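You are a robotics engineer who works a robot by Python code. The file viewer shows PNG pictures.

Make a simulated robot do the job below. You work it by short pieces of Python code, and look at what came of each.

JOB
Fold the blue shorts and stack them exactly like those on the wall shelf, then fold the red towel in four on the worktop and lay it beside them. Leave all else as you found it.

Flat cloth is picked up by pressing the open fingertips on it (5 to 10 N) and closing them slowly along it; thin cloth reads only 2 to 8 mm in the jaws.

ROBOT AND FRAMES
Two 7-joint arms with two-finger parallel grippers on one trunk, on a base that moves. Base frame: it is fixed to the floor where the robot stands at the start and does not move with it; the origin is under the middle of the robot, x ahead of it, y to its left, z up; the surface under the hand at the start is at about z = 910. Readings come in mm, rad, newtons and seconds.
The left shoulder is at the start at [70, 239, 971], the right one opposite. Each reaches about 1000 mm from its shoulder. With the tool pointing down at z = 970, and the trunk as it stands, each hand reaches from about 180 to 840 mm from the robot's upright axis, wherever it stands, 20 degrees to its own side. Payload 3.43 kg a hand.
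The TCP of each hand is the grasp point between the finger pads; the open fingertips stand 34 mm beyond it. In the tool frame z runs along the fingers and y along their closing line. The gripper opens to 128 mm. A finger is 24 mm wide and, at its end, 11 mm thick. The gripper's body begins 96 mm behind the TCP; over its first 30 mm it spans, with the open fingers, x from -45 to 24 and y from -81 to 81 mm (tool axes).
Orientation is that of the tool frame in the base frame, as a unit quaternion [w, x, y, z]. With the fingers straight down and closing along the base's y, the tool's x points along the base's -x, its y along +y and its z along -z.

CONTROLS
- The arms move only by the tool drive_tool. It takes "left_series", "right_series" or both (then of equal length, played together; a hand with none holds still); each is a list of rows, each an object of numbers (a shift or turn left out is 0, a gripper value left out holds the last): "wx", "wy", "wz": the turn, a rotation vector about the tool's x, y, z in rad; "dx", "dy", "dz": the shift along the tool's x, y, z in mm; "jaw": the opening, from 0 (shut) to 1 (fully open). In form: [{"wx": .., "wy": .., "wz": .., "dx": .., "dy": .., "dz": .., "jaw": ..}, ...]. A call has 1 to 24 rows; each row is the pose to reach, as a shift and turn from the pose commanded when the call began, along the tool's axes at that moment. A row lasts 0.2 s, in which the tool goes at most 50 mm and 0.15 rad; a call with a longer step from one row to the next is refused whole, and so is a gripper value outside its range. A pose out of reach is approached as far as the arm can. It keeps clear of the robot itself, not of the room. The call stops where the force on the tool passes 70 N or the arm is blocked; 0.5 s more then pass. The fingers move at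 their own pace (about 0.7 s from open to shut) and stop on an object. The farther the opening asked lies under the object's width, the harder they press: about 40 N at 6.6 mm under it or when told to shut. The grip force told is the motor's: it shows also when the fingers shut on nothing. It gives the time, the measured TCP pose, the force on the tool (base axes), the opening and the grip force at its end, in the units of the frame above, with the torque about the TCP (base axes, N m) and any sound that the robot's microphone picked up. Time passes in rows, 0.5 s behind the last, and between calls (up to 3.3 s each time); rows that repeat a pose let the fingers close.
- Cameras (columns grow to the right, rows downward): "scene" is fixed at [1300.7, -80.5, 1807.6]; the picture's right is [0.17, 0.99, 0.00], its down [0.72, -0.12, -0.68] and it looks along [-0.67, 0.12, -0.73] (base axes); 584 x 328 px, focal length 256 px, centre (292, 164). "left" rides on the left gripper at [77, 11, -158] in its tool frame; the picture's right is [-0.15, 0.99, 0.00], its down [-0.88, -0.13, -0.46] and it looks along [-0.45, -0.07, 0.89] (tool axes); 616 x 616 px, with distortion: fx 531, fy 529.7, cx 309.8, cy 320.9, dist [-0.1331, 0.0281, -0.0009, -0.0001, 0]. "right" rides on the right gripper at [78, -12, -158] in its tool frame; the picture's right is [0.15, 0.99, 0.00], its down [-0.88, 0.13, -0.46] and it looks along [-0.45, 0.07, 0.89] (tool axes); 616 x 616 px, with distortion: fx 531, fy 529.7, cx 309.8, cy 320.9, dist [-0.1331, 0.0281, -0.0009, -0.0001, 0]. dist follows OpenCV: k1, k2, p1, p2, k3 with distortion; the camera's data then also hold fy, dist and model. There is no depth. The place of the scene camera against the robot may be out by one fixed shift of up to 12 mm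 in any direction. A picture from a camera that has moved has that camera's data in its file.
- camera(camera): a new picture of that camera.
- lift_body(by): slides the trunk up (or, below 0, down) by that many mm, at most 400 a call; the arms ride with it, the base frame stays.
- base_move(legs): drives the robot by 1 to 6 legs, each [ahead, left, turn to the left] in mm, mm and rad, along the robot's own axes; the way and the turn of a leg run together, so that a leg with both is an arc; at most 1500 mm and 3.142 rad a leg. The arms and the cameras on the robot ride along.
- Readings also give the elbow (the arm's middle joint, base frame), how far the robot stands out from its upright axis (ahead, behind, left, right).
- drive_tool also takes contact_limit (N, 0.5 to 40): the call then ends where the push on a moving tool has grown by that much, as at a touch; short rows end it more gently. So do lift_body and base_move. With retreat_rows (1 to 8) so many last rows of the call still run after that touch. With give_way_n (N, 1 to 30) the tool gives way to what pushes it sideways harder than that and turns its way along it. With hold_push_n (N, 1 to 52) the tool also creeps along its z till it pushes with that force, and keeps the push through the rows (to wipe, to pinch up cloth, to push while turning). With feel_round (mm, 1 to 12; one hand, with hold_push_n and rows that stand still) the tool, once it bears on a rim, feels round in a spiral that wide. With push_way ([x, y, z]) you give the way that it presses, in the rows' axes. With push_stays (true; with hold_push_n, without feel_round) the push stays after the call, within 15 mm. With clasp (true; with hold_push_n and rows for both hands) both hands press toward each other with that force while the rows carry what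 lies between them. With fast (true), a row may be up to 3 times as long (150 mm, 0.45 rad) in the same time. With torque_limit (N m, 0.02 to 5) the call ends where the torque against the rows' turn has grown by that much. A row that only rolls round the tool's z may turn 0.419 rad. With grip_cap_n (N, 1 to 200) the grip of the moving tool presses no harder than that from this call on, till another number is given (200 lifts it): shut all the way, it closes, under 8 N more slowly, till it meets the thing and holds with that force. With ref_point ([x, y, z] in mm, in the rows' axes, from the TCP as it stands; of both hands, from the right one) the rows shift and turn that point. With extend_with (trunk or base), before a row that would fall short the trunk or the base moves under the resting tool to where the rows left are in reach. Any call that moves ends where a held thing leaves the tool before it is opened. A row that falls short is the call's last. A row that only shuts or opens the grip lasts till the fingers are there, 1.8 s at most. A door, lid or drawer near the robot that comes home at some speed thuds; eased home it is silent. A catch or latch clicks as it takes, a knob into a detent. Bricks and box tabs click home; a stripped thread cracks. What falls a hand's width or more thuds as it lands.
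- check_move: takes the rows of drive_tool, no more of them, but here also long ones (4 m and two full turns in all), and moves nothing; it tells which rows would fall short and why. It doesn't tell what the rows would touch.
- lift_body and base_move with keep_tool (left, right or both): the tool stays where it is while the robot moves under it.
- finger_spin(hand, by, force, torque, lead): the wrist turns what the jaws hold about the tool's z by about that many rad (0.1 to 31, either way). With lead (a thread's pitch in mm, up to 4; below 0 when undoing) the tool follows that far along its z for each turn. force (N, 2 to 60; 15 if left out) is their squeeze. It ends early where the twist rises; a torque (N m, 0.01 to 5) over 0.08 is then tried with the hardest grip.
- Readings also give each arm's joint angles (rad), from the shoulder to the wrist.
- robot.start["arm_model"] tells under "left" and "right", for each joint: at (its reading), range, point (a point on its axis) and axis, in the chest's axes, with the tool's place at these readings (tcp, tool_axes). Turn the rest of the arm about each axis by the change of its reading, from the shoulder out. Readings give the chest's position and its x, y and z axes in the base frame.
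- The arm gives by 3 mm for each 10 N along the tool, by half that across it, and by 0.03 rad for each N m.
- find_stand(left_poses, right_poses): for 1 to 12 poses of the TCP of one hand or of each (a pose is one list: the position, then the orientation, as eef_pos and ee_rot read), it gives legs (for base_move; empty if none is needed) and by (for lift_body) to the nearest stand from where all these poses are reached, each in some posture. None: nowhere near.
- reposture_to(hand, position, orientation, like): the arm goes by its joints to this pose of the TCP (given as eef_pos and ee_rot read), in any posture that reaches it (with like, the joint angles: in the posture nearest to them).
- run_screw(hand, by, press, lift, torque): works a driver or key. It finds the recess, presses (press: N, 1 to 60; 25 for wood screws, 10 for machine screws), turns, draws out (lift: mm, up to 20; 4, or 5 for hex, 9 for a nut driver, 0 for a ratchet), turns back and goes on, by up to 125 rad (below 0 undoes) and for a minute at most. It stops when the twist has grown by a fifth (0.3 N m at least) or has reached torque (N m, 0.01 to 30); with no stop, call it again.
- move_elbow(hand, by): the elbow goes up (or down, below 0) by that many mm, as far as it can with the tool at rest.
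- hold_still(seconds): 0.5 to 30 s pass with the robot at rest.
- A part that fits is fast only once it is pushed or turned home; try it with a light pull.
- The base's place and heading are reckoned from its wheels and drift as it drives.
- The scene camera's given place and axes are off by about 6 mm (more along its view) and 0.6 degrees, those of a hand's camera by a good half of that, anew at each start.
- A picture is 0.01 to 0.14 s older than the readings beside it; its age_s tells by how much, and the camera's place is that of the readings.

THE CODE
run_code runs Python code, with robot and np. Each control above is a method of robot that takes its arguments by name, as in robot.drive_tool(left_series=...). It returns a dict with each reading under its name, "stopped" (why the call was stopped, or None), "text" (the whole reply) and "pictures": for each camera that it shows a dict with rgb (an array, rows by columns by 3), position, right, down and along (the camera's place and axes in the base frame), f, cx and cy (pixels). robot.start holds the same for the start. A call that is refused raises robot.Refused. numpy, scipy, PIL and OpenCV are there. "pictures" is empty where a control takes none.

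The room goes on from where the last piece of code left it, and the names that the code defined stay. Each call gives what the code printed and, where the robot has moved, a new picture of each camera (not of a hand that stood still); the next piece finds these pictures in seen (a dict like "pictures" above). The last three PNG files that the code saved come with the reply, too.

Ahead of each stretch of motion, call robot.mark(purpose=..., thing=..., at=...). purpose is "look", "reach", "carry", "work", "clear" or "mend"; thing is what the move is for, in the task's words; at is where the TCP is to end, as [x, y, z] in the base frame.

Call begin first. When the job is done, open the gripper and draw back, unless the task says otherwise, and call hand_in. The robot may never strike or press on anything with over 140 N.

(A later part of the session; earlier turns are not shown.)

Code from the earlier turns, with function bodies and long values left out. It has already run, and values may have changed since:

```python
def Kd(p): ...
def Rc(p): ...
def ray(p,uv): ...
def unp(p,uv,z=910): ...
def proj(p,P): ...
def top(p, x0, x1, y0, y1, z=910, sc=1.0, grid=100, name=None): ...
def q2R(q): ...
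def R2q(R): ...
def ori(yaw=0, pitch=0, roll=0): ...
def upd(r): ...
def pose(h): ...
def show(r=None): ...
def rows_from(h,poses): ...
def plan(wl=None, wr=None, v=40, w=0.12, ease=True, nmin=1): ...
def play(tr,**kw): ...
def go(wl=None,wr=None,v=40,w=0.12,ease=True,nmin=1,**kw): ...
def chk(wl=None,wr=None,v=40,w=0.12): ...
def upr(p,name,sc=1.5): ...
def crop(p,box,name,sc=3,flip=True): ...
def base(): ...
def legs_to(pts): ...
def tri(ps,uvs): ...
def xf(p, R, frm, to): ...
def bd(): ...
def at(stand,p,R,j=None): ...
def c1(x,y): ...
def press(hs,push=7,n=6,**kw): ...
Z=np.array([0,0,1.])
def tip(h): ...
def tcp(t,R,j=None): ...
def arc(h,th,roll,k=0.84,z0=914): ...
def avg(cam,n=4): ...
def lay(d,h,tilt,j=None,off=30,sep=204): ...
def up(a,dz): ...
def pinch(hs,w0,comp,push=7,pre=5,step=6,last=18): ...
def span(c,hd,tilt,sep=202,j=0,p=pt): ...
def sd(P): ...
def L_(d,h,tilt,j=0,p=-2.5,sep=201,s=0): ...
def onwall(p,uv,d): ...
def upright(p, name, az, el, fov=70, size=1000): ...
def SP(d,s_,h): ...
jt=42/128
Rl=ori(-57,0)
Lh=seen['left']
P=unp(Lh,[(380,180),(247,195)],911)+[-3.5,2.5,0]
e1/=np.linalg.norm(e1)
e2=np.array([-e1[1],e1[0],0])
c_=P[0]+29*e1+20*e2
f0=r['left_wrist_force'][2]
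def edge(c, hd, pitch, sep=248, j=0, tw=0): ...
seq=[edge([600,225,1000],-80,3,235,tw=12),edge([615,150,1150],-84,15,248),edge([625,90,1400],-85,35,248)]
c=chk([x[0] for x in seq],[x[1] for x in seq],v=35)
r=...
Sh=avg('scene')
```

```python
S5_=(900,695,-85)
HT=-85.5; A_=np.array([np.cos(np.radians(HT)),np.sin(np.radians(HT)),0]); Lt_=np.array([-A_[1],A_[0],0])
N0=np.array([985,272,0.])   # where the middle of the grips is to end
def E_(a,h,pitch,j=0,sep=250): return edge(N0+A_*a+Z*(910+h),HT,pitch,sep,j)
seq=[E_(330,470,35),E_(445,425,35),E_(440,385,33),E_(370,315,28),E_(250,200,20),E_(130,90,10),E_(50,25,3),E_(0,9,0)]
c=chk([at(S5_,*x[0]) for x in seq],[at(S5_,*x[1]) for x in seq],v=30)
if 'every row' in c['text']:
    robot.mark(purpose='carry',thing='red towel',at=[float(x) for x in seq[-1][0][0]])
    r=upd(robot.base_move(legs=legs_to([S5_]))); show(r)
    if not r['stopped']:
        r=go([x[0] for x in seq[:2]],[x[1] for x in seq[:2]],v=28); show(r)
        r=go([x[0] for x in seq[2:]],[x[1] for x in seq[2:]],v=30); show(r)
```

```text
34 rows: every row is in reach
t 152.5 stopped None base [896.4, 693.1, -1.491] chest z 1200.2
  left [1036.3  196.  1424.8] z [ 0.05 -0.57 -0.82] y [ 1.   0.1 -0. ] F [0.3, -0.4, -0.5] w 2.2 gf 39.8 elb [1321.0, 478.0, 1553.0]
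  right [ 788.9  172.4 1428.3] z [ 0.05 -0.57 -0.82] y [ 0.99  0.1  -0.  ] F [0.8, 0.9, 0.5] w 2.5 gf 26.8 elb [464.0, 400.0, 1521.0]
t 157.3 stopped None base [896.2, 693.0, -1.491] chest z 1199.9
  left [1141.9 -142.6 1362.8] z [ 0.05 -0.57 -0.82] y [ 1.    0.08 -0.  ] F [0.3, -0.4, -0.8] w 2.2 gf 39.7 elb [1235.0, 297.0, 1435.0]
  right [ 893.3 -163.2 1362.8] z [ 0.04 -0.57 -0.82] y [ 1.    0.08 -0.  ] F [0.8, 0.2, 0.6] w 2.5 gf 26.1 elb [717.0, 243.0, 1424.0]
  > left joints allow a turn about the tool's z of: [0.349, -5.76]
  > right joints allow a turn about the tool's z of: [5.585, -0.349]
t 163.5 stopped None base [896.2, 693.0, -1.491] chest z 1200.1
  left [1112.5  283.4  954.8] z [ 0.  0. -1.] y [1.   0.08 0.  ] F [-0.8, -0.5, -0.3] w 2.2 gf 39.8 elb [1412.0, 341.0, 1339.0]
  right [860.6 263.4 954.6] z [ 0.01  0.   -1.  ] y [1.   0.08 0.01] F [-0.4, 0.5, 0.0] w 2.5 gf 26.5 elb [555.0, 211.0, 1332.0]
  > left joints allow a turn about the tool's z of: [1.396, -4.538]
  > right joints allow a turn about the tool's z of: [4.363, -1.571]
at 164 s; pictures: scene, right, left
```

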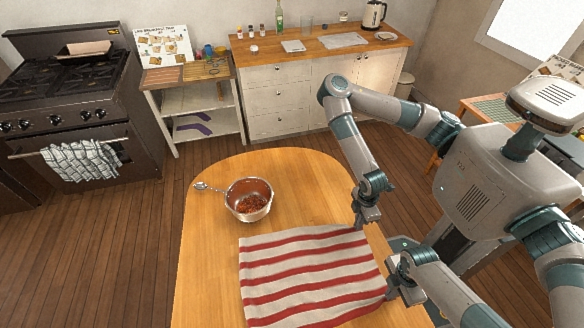

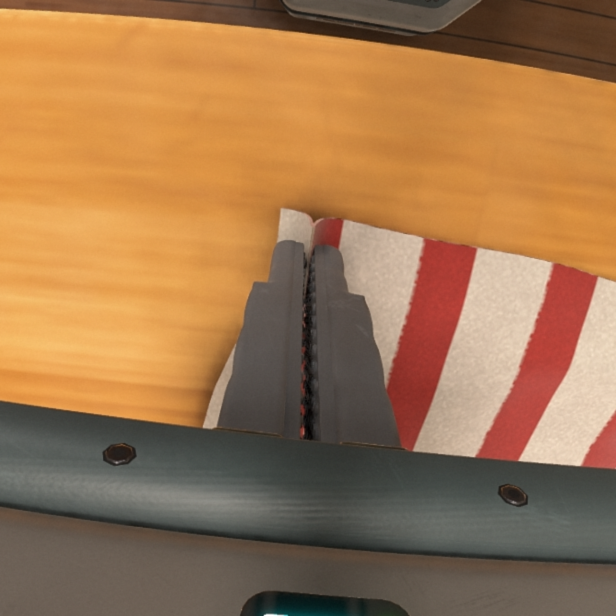

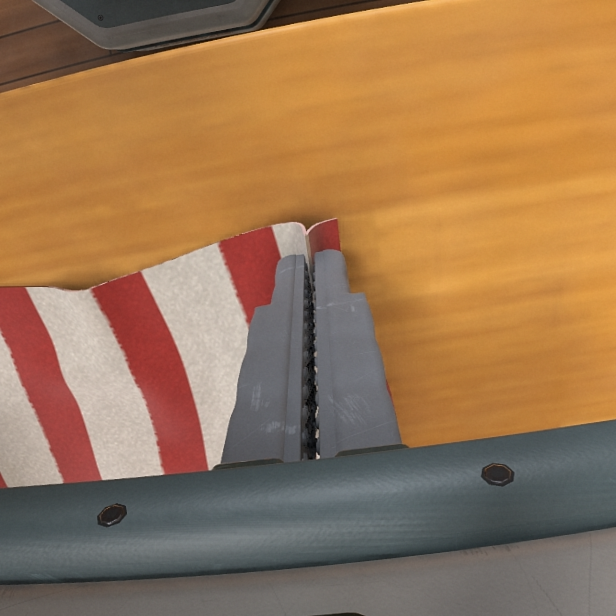

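```python
robot.mark(purpose='clear',thing='red towel',at=[1135,285,1000])
seq=[E_(0,2.2,0,0,256),E_(0,2.2,0,14/128,268),E_(0,2.2,0,28/128,282),E_(0,2.2,0,42/128,296)]
tr={'left':[seq[0][0]]+[x[0] for x in seq]+[seq[-1][0],E_(0,20,0,42/128,298)[0],E_(10,55,0,42/128,298)[0]],
    'right':[seq[0][1]]+[x[1] for x in seq]+[seq[-1][1],E_(0,20,0,42/128,298)[1],E_(10,55,0,42/128,298)[1]]}
r=play(tr); show(r)
Si=avg('scene'); top(Si,740,1220,-250,380,z=911,sc=2,grid=50,name='top.png')
```

```text
t 166.6 stopped None base [896.2, 693.0, -1.491] chest z 1200.9
  left [1133.9  273.7  999.1] z [-0.  0. -1.] y [1.   0.08 0.  ] F [-0.9, -0.8, -0.3] w 42.2 gf 0.1 elb [1433.0, 372.9, 1360.0]
  right [836.4 251.2 998.4] z [-0.01 -0.   -1.  ] y [ 1.    0.08 -0.01] F [-0.1, -0.1, 0.1] w 42.2 gf 0.1 elb [522.0, 230.0, 1357.0]
  > left joints allow a turn about the tool's z of: [1.222, -4.712]
  > right joints allow a turn about the tool's z of: [4.712, -1.571]
at 167 s; pictures: scene, right, left, top.png
```

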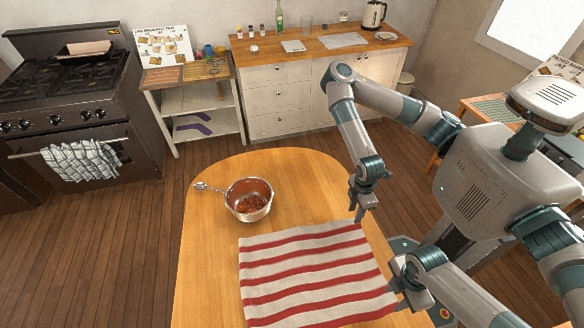

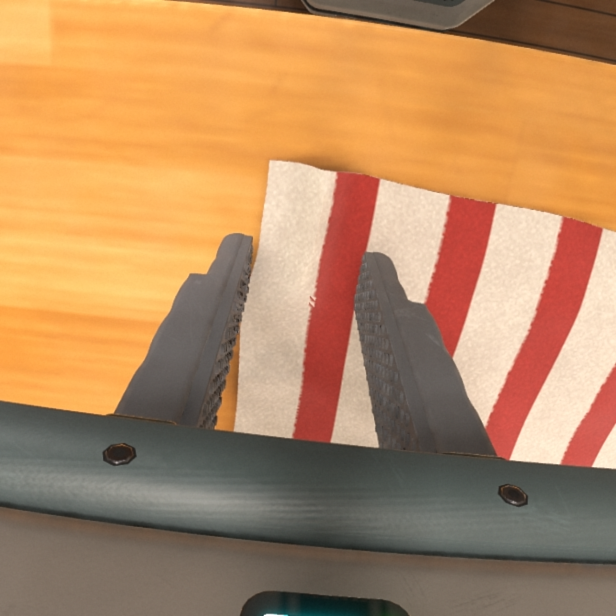

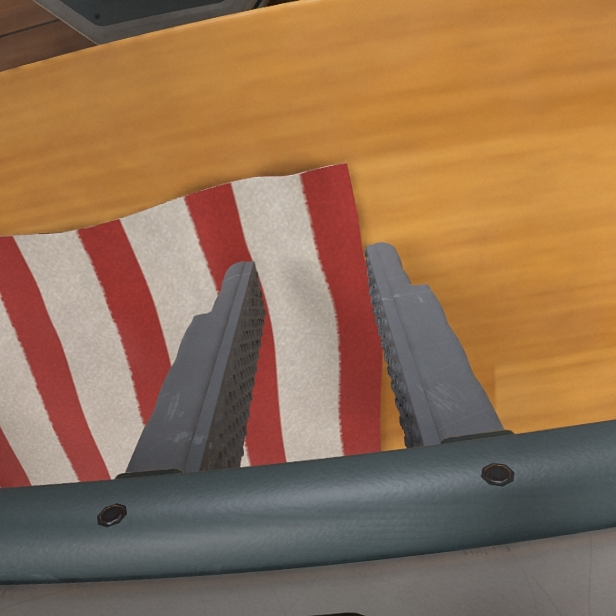

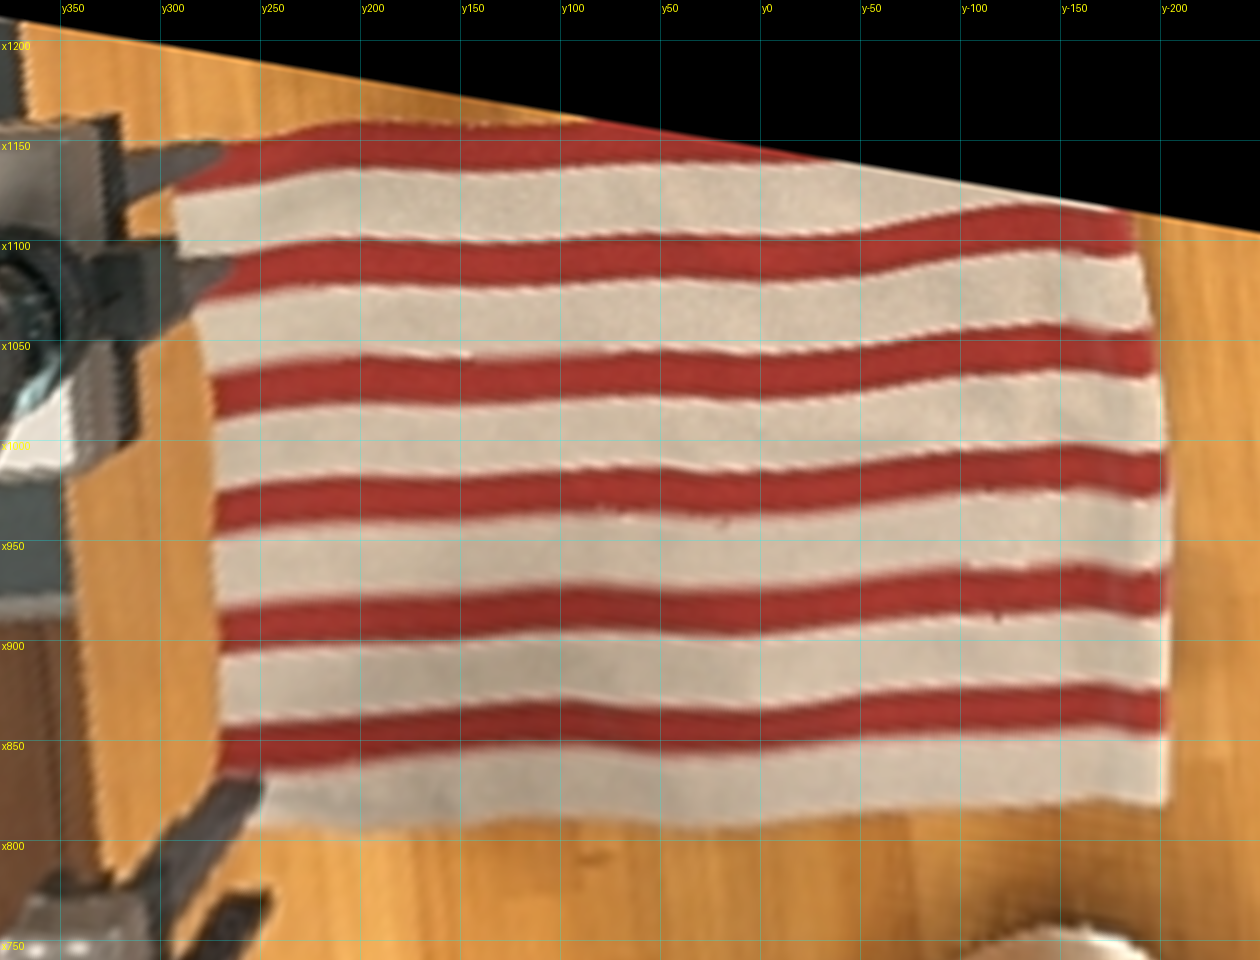

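```python
Sa=(620,568,-38); jt=50/128
def two(x,h,tilt,j=0,yl=262,yr=-180,hd=-88):
    k=np.tan(np.radians(hd+90))
    return tcp([x-k*(yl-40),yl,910+h],ori(hd,0,tilt),j),tcp([x-k*(yr-40),yr,910+h],ori(hd,0,tilt),j)
seq=[two(985,110,0,jt),two(985,3,0,jt),two(1010,110,5),two(1130,185,25),two(1180,160,33),two(1150,110,36),two(1003,9,45),two(980,30,45,jt),two(975,90,30,jt)]
chk([at(Sa,*x[0]) for x in seq[:5]],[at(Sa,*x[1]) for x in seq[:5]])
chk([at(Sa,*x[0]) for x in seq[4:]],[at(Sa,*x[1]) for x in seq[4:]])
Li,Ri=seen['left'],seen['right']
print(unp(Li,[(347,164),(380,440),(17,237)],911).round(1),unp(Ri,[(269,160),(234,430),(560,216)],911).round(1))
```

```text
31 rows: every row is in reach
39 rows: every row is in reach
[[1153.3  304.   911. ]
 [1167.1  142.2  911. ]
 [ 987.1  281.8  911. ]] [[810.7 280.8 911. ]
 [820.1 124.6 911. ]
 [952.7 288.2 911. ]]
at 167 s; pictures: scene
```

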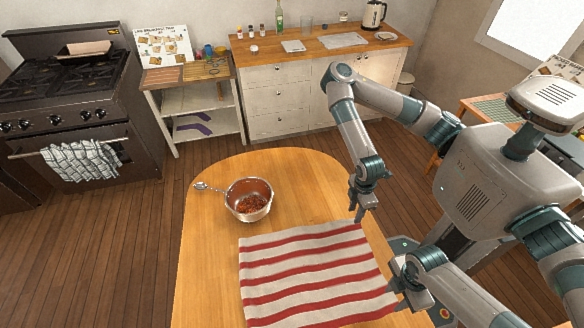

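```python
a=two(985,150,0,jt,yl=245,yr=-140)
robot.mark(purpose='reach',thing='red towel',at=[float(x) for x in a[0][0]])
wl=[at(Sa,*a[0])]; wr=[at(Sa,*a[1])]; print(wl[0][0],wr[0][0])
c=chk(wl,wr)
if 'every row' in c['text']:
    r=go(wl,wr); show(r)
    r=upd(robot.base_move(legs=legs_to([Sa]))); show(r)
```

```text
[ 900.41914952  210.96104573 1094.        ] [ 625.98983778  -59.39854323 1094.        ]
11 rows: every row is in reach
t 170.3 stopped None base [896.2, 693.0, -1.491] chest z 1199.4
  left [ 899.9  211.3 1093.2] z [ 0.  0. -1.] y [ 0.7  -0.71  0.  ] F [-1.6, -0.7, 1.1] w 50.2 gf 0.0 elb [1226.0, 273.0, 1400.0]
  right [ 626.8  -61.  1093.2] z [ 0.  0. -1.] y [ 0.7  -0.71  0.  ] F [-1.4, 1.3, 2.4] w 50.2 gf 0.0 elb [474.0, 246.0, 1341.0]
  > left joints allow a turn about the tool's z of: [0.698, -6.283]
  > right joints allow a turn about the tool's z of: [4.887, -1.222]
t 173.2 stopped None base [620.4, 570.0, -0.688] chest z 1199.4
  left [ 971.1  237.6 1093.3] z [-0.  0. -1.] y [1.   0.01 0.  ] F [-0.3, -1.1, 0.8] w 50.2 gf 0.0 elb [1153.0, 517.0, 1400.0]
  right [ 978.4 -148.2 1093.6] z [ 0.  0. -1.] y [1.   0.02 0.  ] F [-1.6, 0.0, 2.3] w 50.2 gf 0.1 elb [651.0, -46.0, 1341.0]
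at 173 s; pictures: scene, right, left
```

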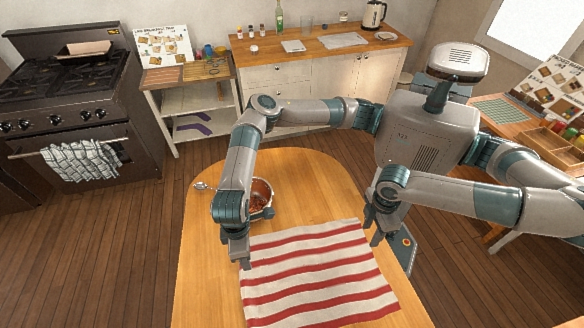

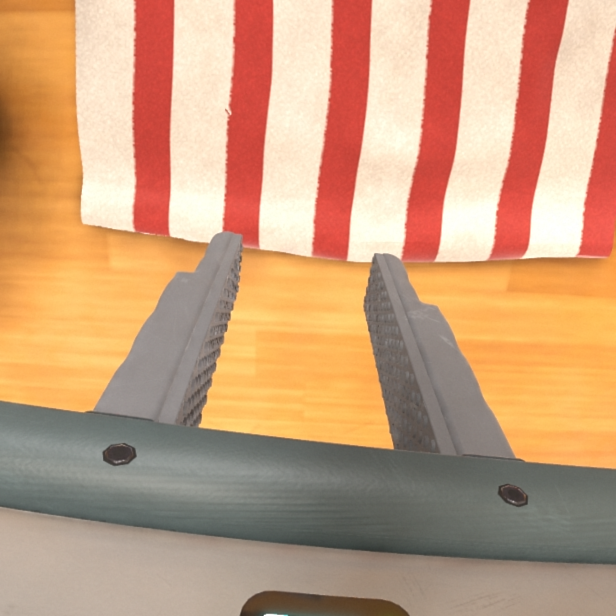

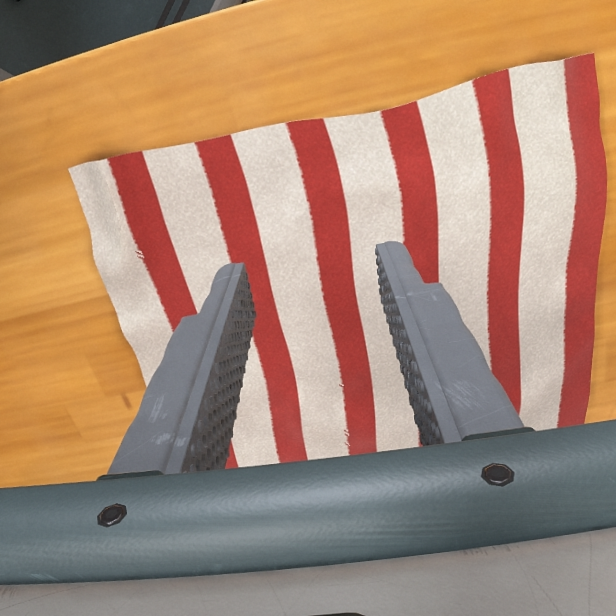

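```python
Lj,Rj=avg('left',3),avg('right',3)
crop(Rj,(60,150,616,300),'r.png',3,False)
Sj=avg('scene',6); crop(Sj,(228,225,290,328),'s.png',10,False)
print('near',unp(Lj,[(68,168),(323,118),(594,53)],911).round(1))
print('far',unp(Rj,[(81,222),(347,261),(611,256),(370,20)],912).round(1))
```

```text
near [[ 817.7  273.5  911. ]
 [ 985.3  278.7  911. ]
 [1154.3  298.9  911. ]]
far [[ 831.1 -193.3  912. ]
 [1012.5 -192.9  912. ]
 [1196.6 -157.   912. ]
 [ 997.5  -44.2  912. ]]
at 173 s; pictures: r.png, s.png
```

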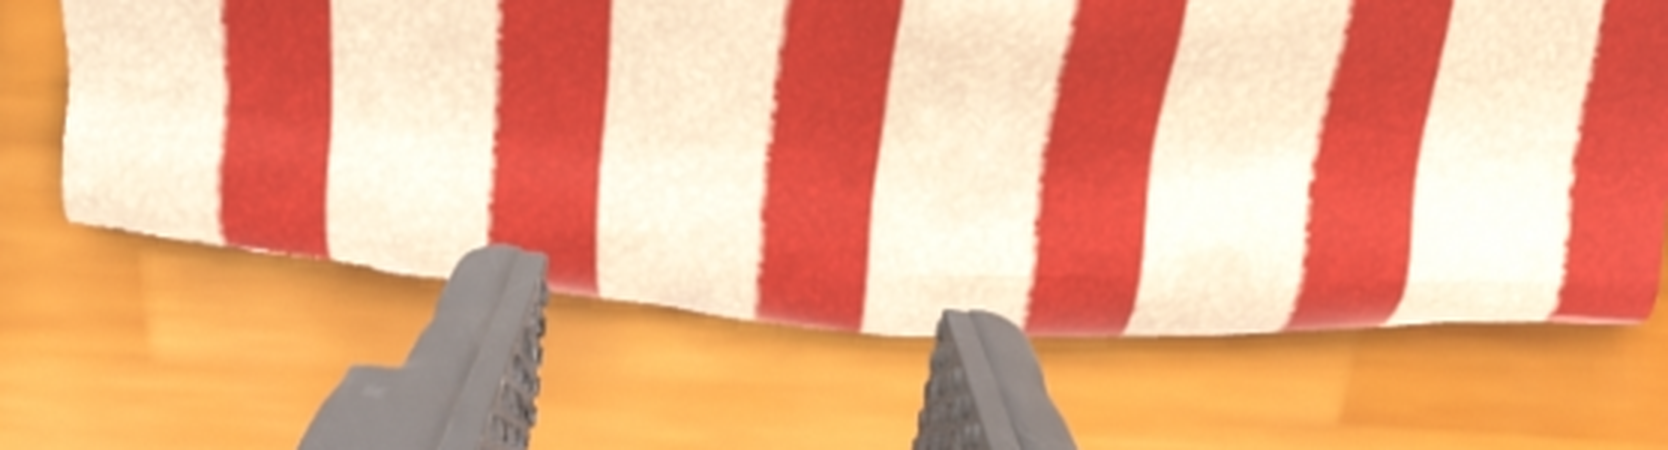

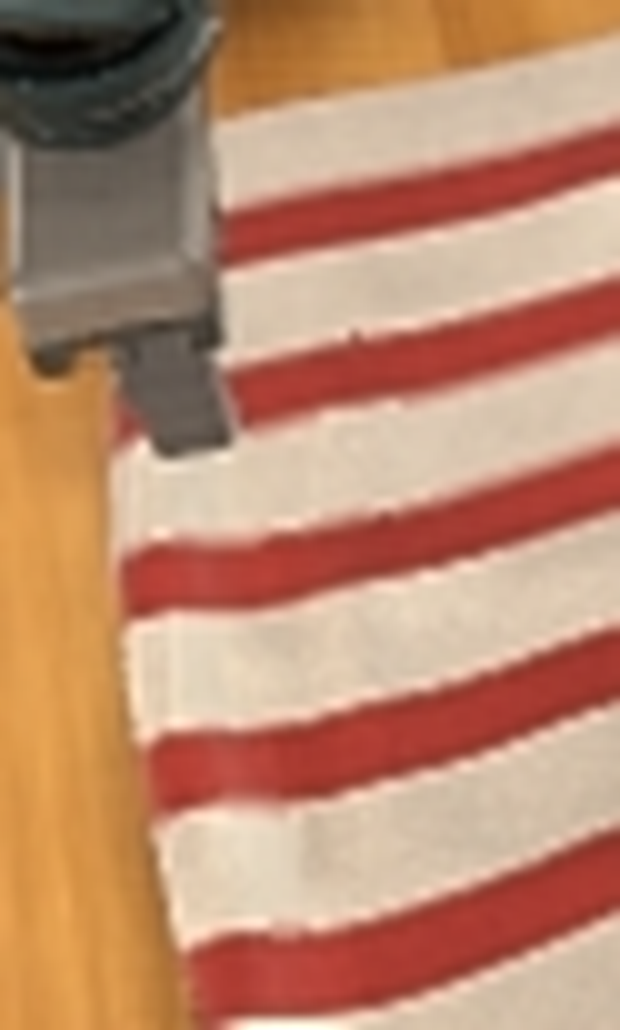

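```python
for z in(911,930,950,970,990):
    P=unp(Sh,[(306.3,208.5),(283.2,149.5)],z); print(z,P.round().tolist(),P.mean(0).round(),np.linalg.norm(P[0]-P[1]).round())
crop(Sh,(270,130,330,220),'s.png',12,False)
# scene offset against the hand frame now
print(unp(Sj,[(239,238),(358,217),(399,304)],911).round())
```

```text
911 [[733.0, 77.0, 911.0], [370.0, 34.0, 911.0]] [552.  55. 911.] 366.0
930 [[746.0, 73.0, 930.0], [390.0, 32.0, 930.0]] [568.  52. 930.] 358.0
950 [[758.0, 70.0, 950.0], [411.0, 29.0, 950.0]] [584.  49. 950.] 350.0
970 [[771.0, 66.0, 970.0], [431.0, 26.0, 970.0]] [601.  46. 970.] 342.0
990 [[783.0, 63.0, 990.0], [452.0, 24.0, 990.0]] [618.  43. 990.] 334.0
[[ 819. -201.  911.]
 [ 808.  273.  911.]
 [1132.  293.  911.]]
at 173 s; pictures: s.png
```

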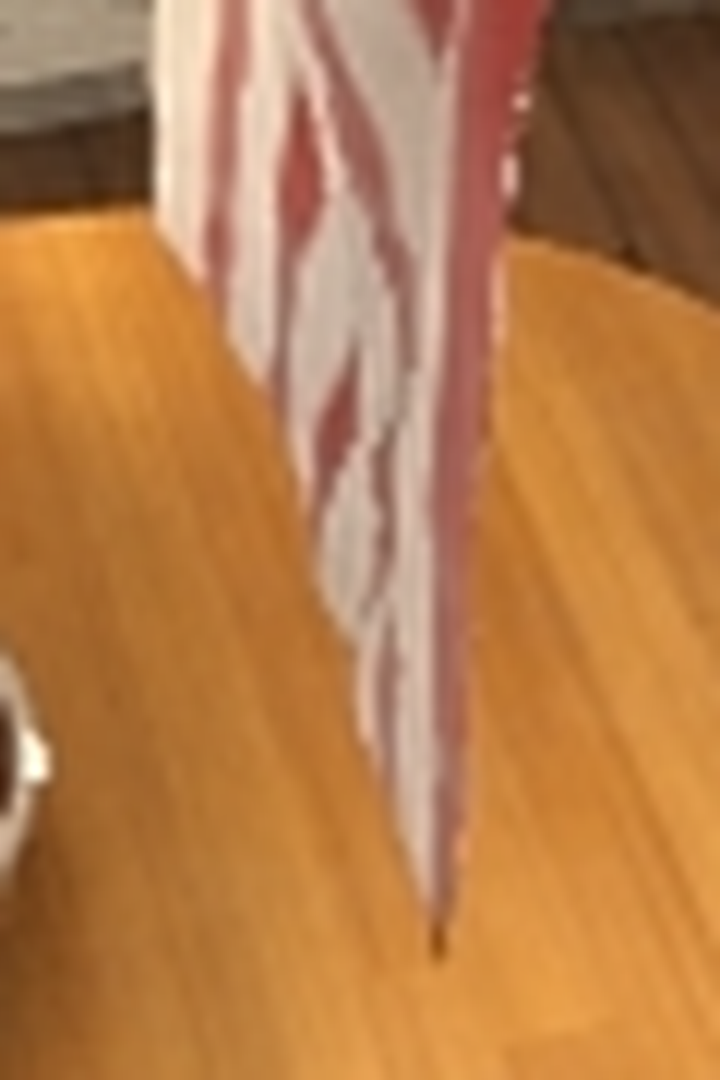

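```python
pn=unp(Lj,[(328,146)],911)[0]+[-2,4,0]; pf=unp(Rj,[(351,196)],914)[0]+[1.5,0,0]; print(pn,pf)
pn[1]=259; pf[1]=-150; jt=50/128
Rn=ori(-88.5,0); Rf_=ori(-86,0)
robot.mark(purpose='reach',thing='red towel',at=[float(pn[0]),259,946])
r=go([tcp([pn[0],pn[1],960],Rn,jt),tcp([pn[0],pn[1],914.5],Rn,jt)],[tcp([pf[0],pf[1],960],Rf_,jt),tcp([pf[0],pf[1],914],Rf_,jt)],v=28); show(r)
fl,fr=r['left_wrist_force'][2],r['right_wrist_force'][2]
robot.mark(purpose='work',thing='red towel',at=[float(pn[0]),259,945])
r=press(['left','right'],9,5); show(r)
if r['left_wrist_force'][2]-fl>3 and r['right_wrist_force'][2]-fr>3:
    r=pinch(['left','right'],50,dict(left=0,right=0),push=9,pre=1,last=14); show(r)
```

```text
[984.19059819 265.40117048 911.        ] [1007.74707253 -147.98126933  914.        ]
t 175.2 stopped None base [620.4, 570.0, -0.688] chest z 1199.5
  left [984.3 259.7 948.5] z [-0. -0. -1.] y [ 1.    0.03 -0.  ] F [-0.2, -1.3, 0.6] w 50.2 gf 0.0 elb [1181.0, 502.0, 1322.0]
  right [1007.6 -149.8  947.8] z [ 0.  0. -1.] y [1.   0.07 0.  ] F [-1.5, 0.1, 2.4] w 50.2 gf 0.0 elb [688.0, -52.0, 1266.0]
  > left joints allow a turn about the tool's z of: [0.698, -5.76]
  > right joints allow a turn about the tool's z of: [4.887, -1.047]
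t 176.3 stopped None base [620.4, 570.0, -0.688] chest z 1199.7
  left [984.3 259.5 945.7] z [ 0. -0. -1.] y [ 1.    0.03 -0.  ] F [0.2, -0.2, 10.4] w 50.2 gf 0.4 elb [1181.0, 500.0, 1320.0]
  right [1007.6 -149.2  945. ] z [ 0. -0. -1.] y [1.   0.07 0.  ] F [-1.8, 0.2, 8.5] w 49.9 gf 0.0 elb [689.0, -52.0, 1264.0]
  > left joints allow a turn about the tool's z of: [0.698, -5.76]
  > right joints allow a turn about the tool's z of: [4.887, -1.047]
t 184.1 stopped None base [620.4, 570.0, -0.688] chest z 1199.5
  left [984.3 259.3 945.7] z [ 0.  0. -1.] y [1.   0.03 0.  ] F [0.0, -0.9, 9.8] w 2.5 gf 15.8 elb [1180.0, 499.0, 1319.0]
  right [1007.9 -149.3  945. ] z [ 0.  0. -1.] y [1.   0.07 0.  ] F [-0.5, -0.5, 8.2] w 2.2 gf 18.9 elb [689.0, -52.0, 1263.0]
  > left joints allow a turn about the tool's z of: [0.698, -5.76]
  > right joints allow a turn about the tool's z of: [4.887, -1.047]
at 184 s; pictures: scene, right, left
```

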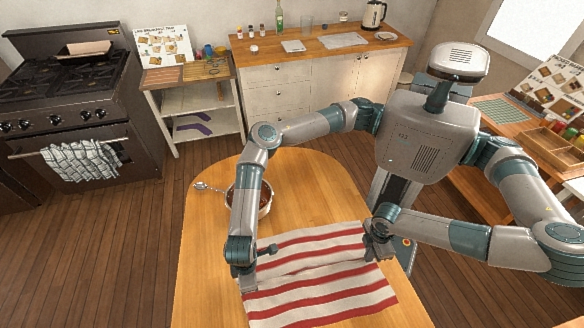

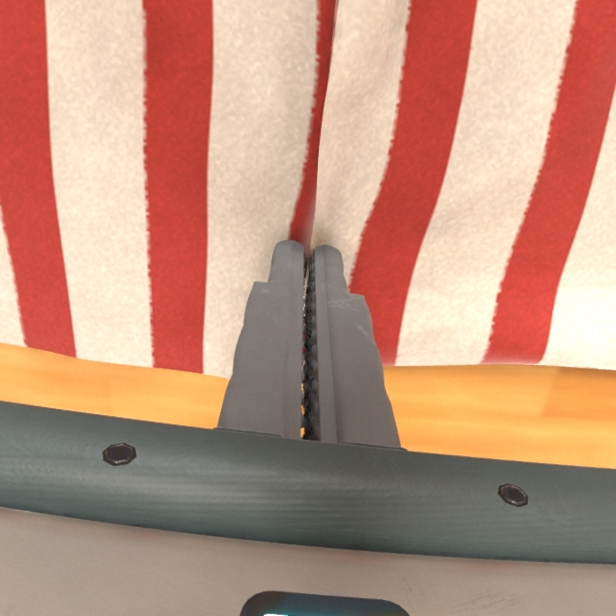

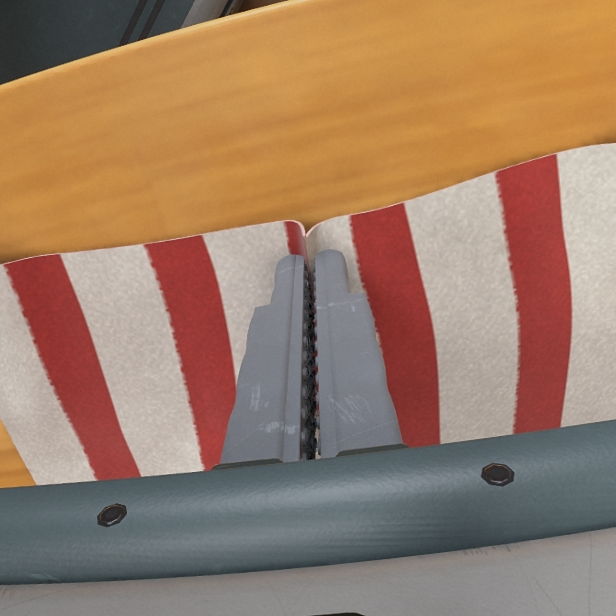

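```python
tl0,tr0=tip('left'),tip('right'); dvec=(tl0-tr0); dvec[2]=0; ln=np.linalg.norm(dvec); dvec/=ln; print(ln,dvec)
nx=np.array([dvec[1],-dvec[0],0]); M0=(tl0+tr0)/2; M0[2]=910; hd1=np.degrees(np.arctan2(-dvec[1],-dvec[0])); print(hd1)
def T_(x,h,tilt,j=0,ex=3):
    c=M0+nx*x+Z*h; R=ori(hd1,0,tilt)
    return tcp(c+dvec*(ln+ex)/2,R,j),tcp(c-dvec*(ln+ex)/2,R,j)
seq=[T_(0,40,0,ex=1),T_(5,130,0),T_(40,195,8),T_(170,200,25)]
c=chk([x[0] for x in seq],[x[1] for x in seq],v=28)
if 'every row' in c['text']:
    robot.mark(purpose='work',thing='red towel',at=[float(x) for x in seq[-1][0][0]])
    r=go([x[0] for x in seq],[x[1] for x in seq],v=28); show(r)
    Sk=avg('scene',3); crop(Sk,(220,200,440,328),'s.png',6,False)
```

```text
409.3749470990466 [-0.05765178  0.99833675  0.        ]
-86.69496403541709
13 rows: every row is in reach
t 187.9 stopped None base [620.4, 570.0, -0.688] chest z 1199.8
  left [1140.6  271.2 1137.1] z [ 0.42  0.02 -0.91] y [0.91 0.05 0.42] F [0.8, -1.0, 0.1] w 2.5 gf 15.4 elb [1156.0, 575.0, 1439.0]
  right [1164.7 -141.9 1136.8] z [ 0.42  0.02 -0.91] y [0.91 0.05 0.42] F [-1.1, -1.3, 1.3] w 2.2 gf 19.0 elb [757.0, -4.0, 1312.0]
  > left joints allow a turn about the tool's z of: [0.349, -5.76]
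  > right joints allow a turn about the tool's z of: [5.236, -1.047]
at 190 s; pictures: scene, right, left, s.png
```

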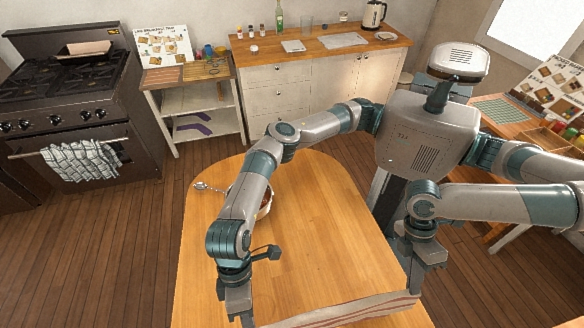

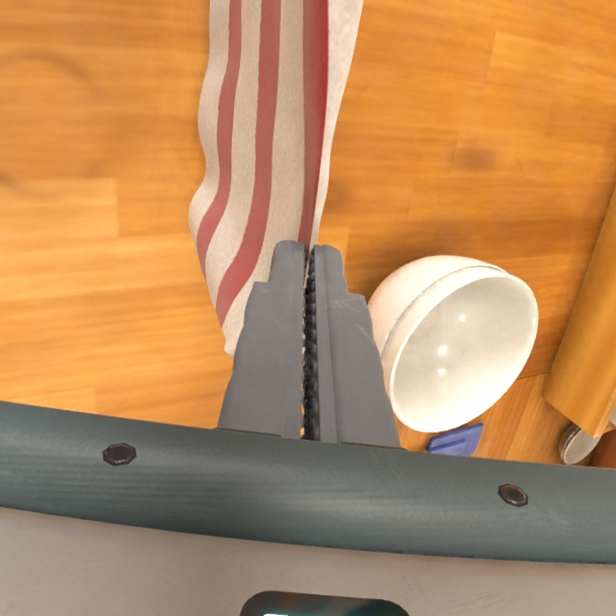

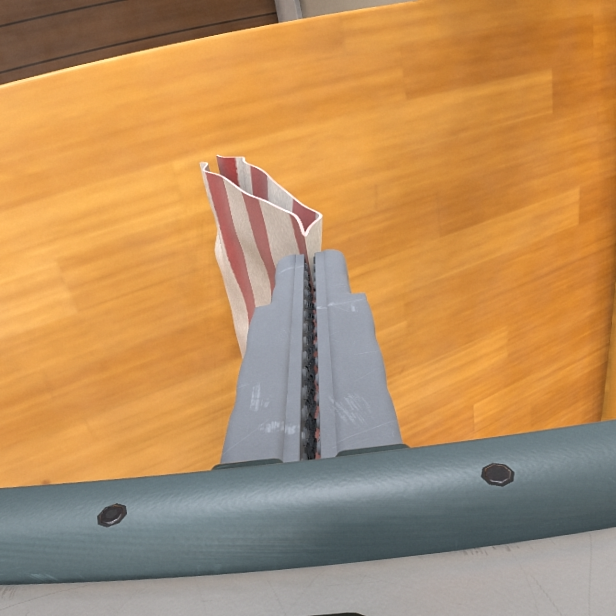

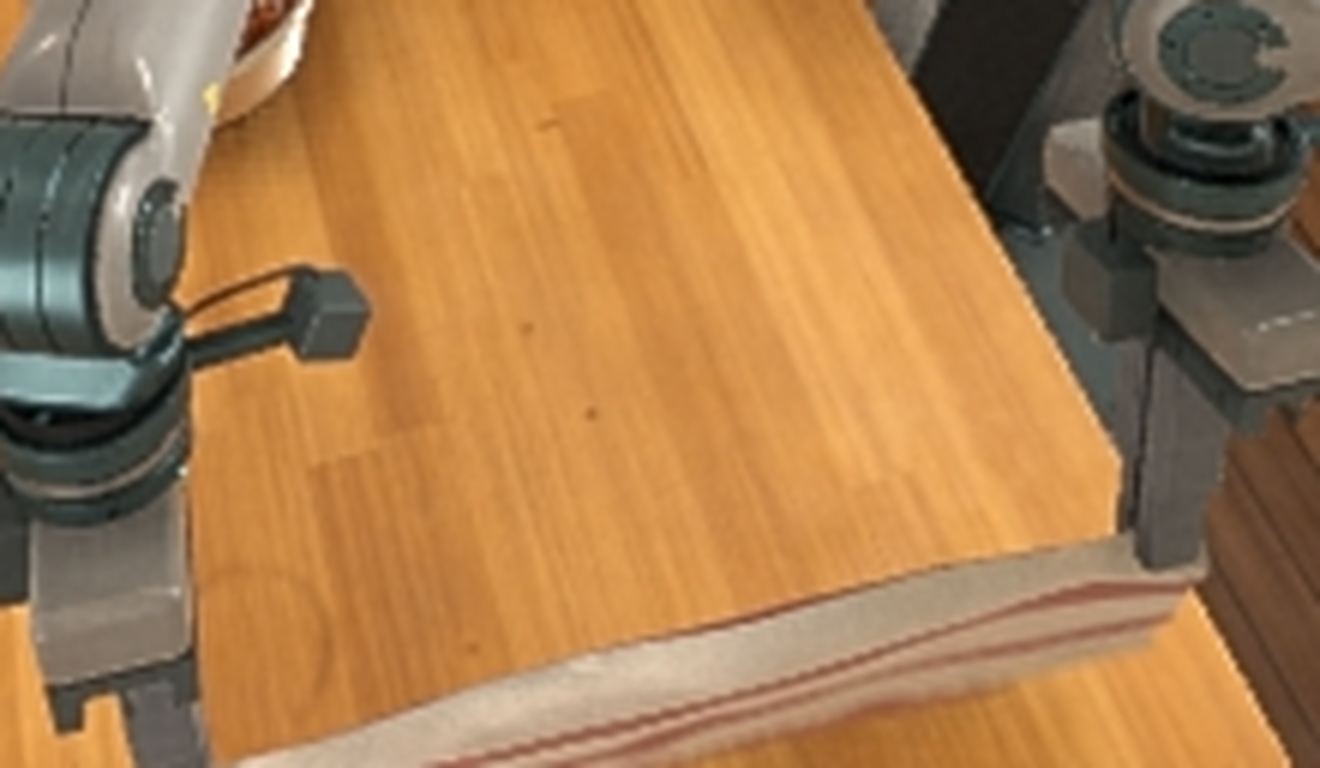

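```python
seq=[T_(186,165,30),T_(180,145,32),T_(155,118,35),T_(110,76,39),T_(55,32,43),T_(0,13,46)]
jo=20/128
rel=[T_(-2,14,46,jo,ex=5),T_(-14,19,46,jo,ex=5),T_(-32,36,44,jo,ex=5),T_(-36,80,35,jo,ex=0)]
c=chk([x[0] for x in seq+rel],[x[1] for x in seq+rel],v=22)
if 'every row' in c['text']:
    robot.mark(purpose='work',thing='red towel',at=[float(x) for x in seq[-1][0][0]])
    r=go([x[0] for x in seq],[x[1] for x in seq],v=20); show(r)
    Sk=avg('scene',2); crop(Sk,(220,200,440,328),'s.png',6,False)
```

```text
19 rows: every row is in reach
t 194.8 stopped None base [620.4, 570.0, -0.688] chest z 1203.2
  left [959.2 257.2 946.2] z [ 0.72  0.04 -0.69] y [0.69 0.04 0.72] F [1.5, -1.4, 0.8] w 2.5 gf 15.9 elb [1026.0, 351.0, 1330.0]
  right [ 982.6 -152.6  945.3] z [ 0.72  0.05 -0.69] y [0.69 0.04 0.72] F [-0.7, -2.3, 1.6] w 2.2 gf 18.8 elb [493.0, -90.0, 1206.0]
  > left joints allow a turn about the tool's z of: [1.222, -4.712]
  > right joints allow a turn about the tool's z of: [5.585, -1.047]
at 195 s; pictures: scene, right, left, s.png
```

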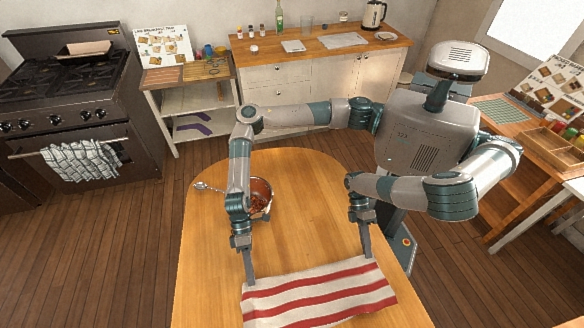

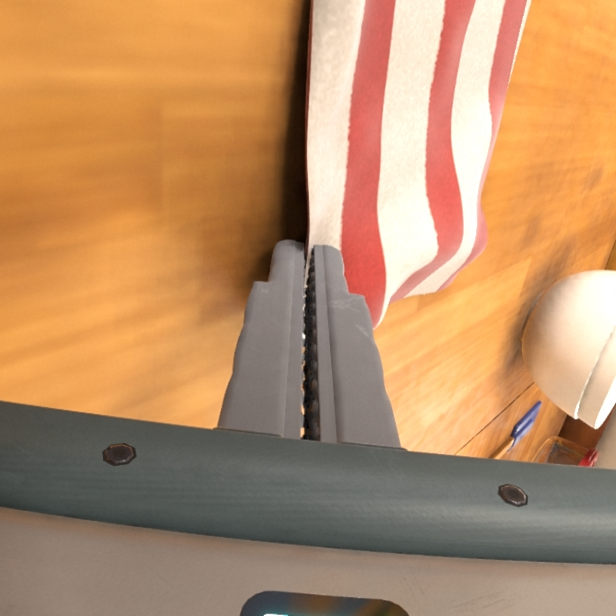

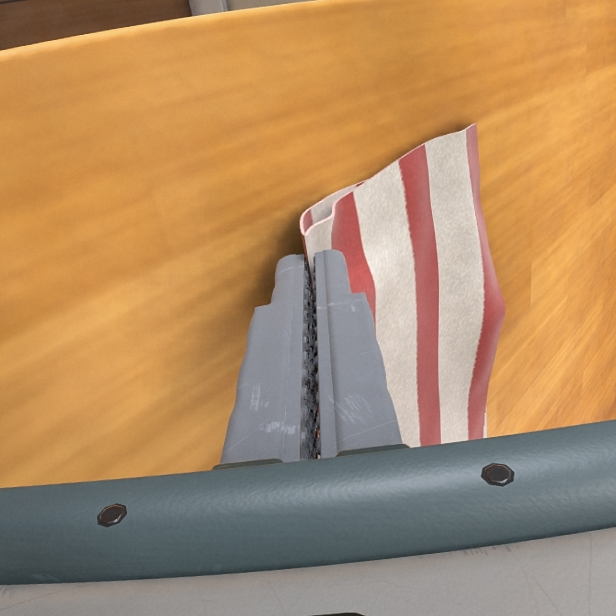

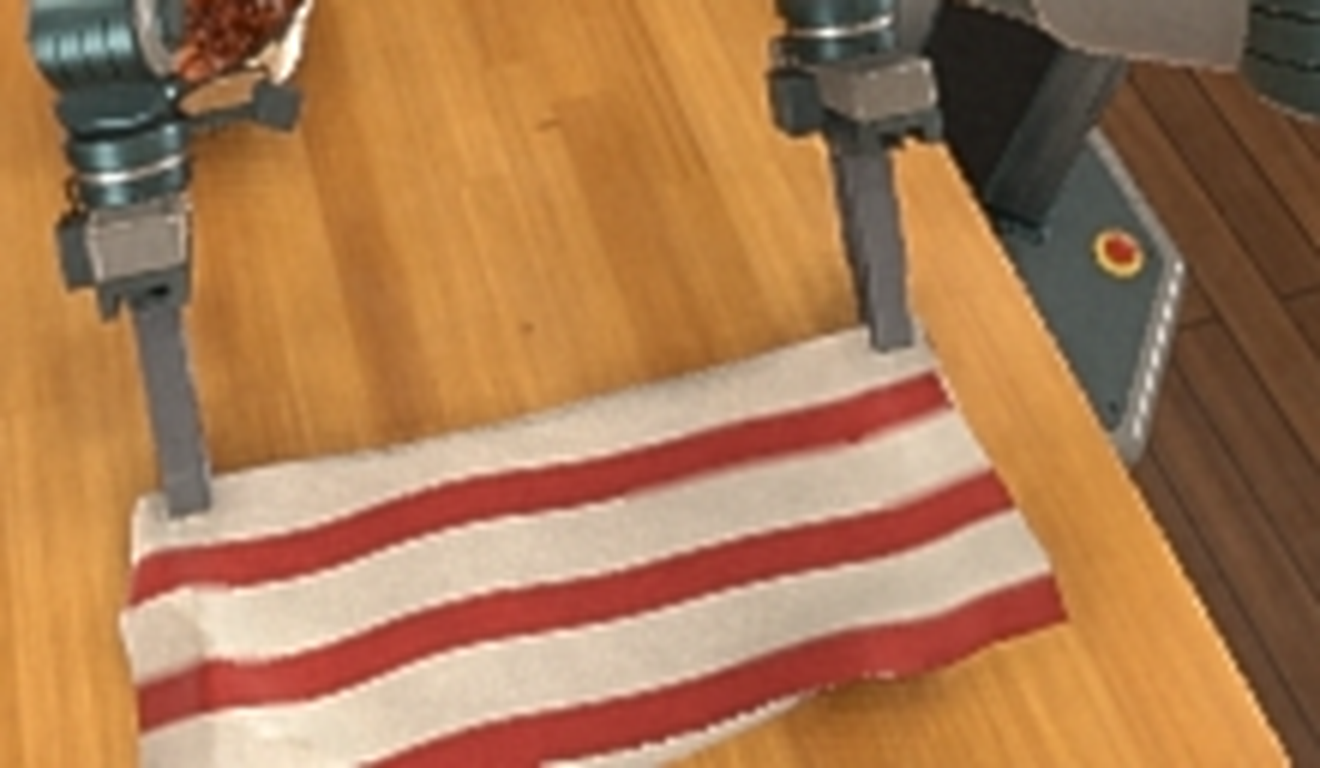

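```python
robot.mark(purpose='clear',thing='red towel',at=[float(x) for x in rel[-1][0][0]])
rel=[T_(-2,15,46,jo,ex=5),T_(-3,16,46,jo,ex=5),T_(-14,20,46,jo,ex=5),T_(-32,38,42,jo,ex=5),T_(-20,100,20,jo,ex=0),T_(70,150,0,50/128,ex=-40)]
r=go([x[0] for x in rel[:3]],[x[1] for x in rel[:3]],v=7); 
r=go([x[0] for x in rel[3:]],[x[1] for x in rel[3:]],v=30); show(r)
```

```text
t 199.4 stopped None base [620.3, 570.0, -0.688] chest z 1200.1
  left [1056.   243.6 1093.8] z [-0. -0. -1.] y [ 1.    0.06 -0.  ] F [-0.8, -1.1, 1.1] w 50.5 gf 0.0 elb [1201.0, 553.0, 1338.0]
  right [1076.9 -124.9 1094. ] z [-0. -0. -1.] y [ 1.    0.06 -0.  ] F [-1.3, -0.2, 2.1] w 50.2 gf 0.0 elb [757.0, -0.0, 1322.0]
  > left joints allow a turn about the tool's z of: [0.524, -6.109]
  > right joints allow a turn about the tool's z of: [5.061, -1.047]
at 199 s; pictures: scene, right, left
```

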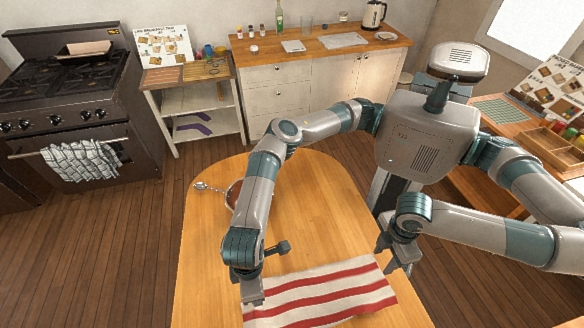

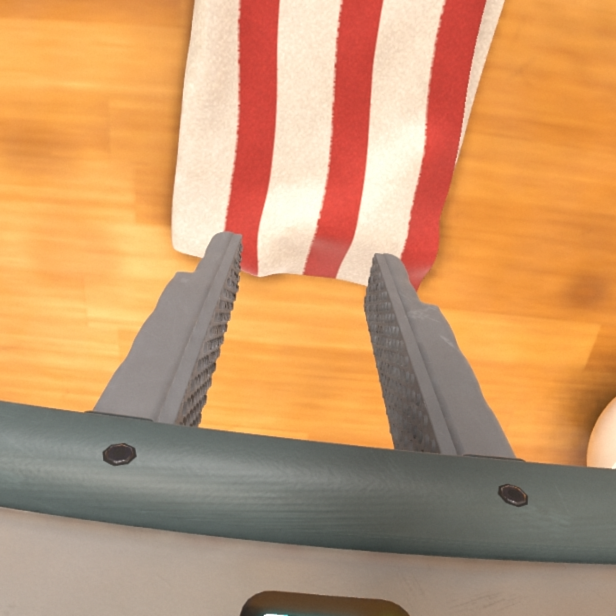

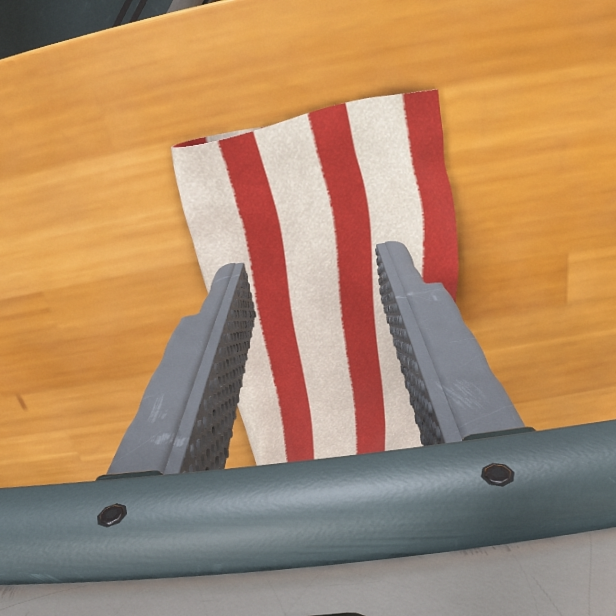

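```python
Ll,Rl_=avg('left',3),avg('right',3)
top(Rl_,930,1240,-260,40,z=914,sc=3,grid=50,name='tr.png')
top(Ll,930,1240,30,330,z=914,sc=3,grid=50,name='tl.png')
crop(Rl_,(150,150,470,310),'r.png',4,False)
```

```text
at 199 s; pictures: tr.png, tl.png, r.png
```

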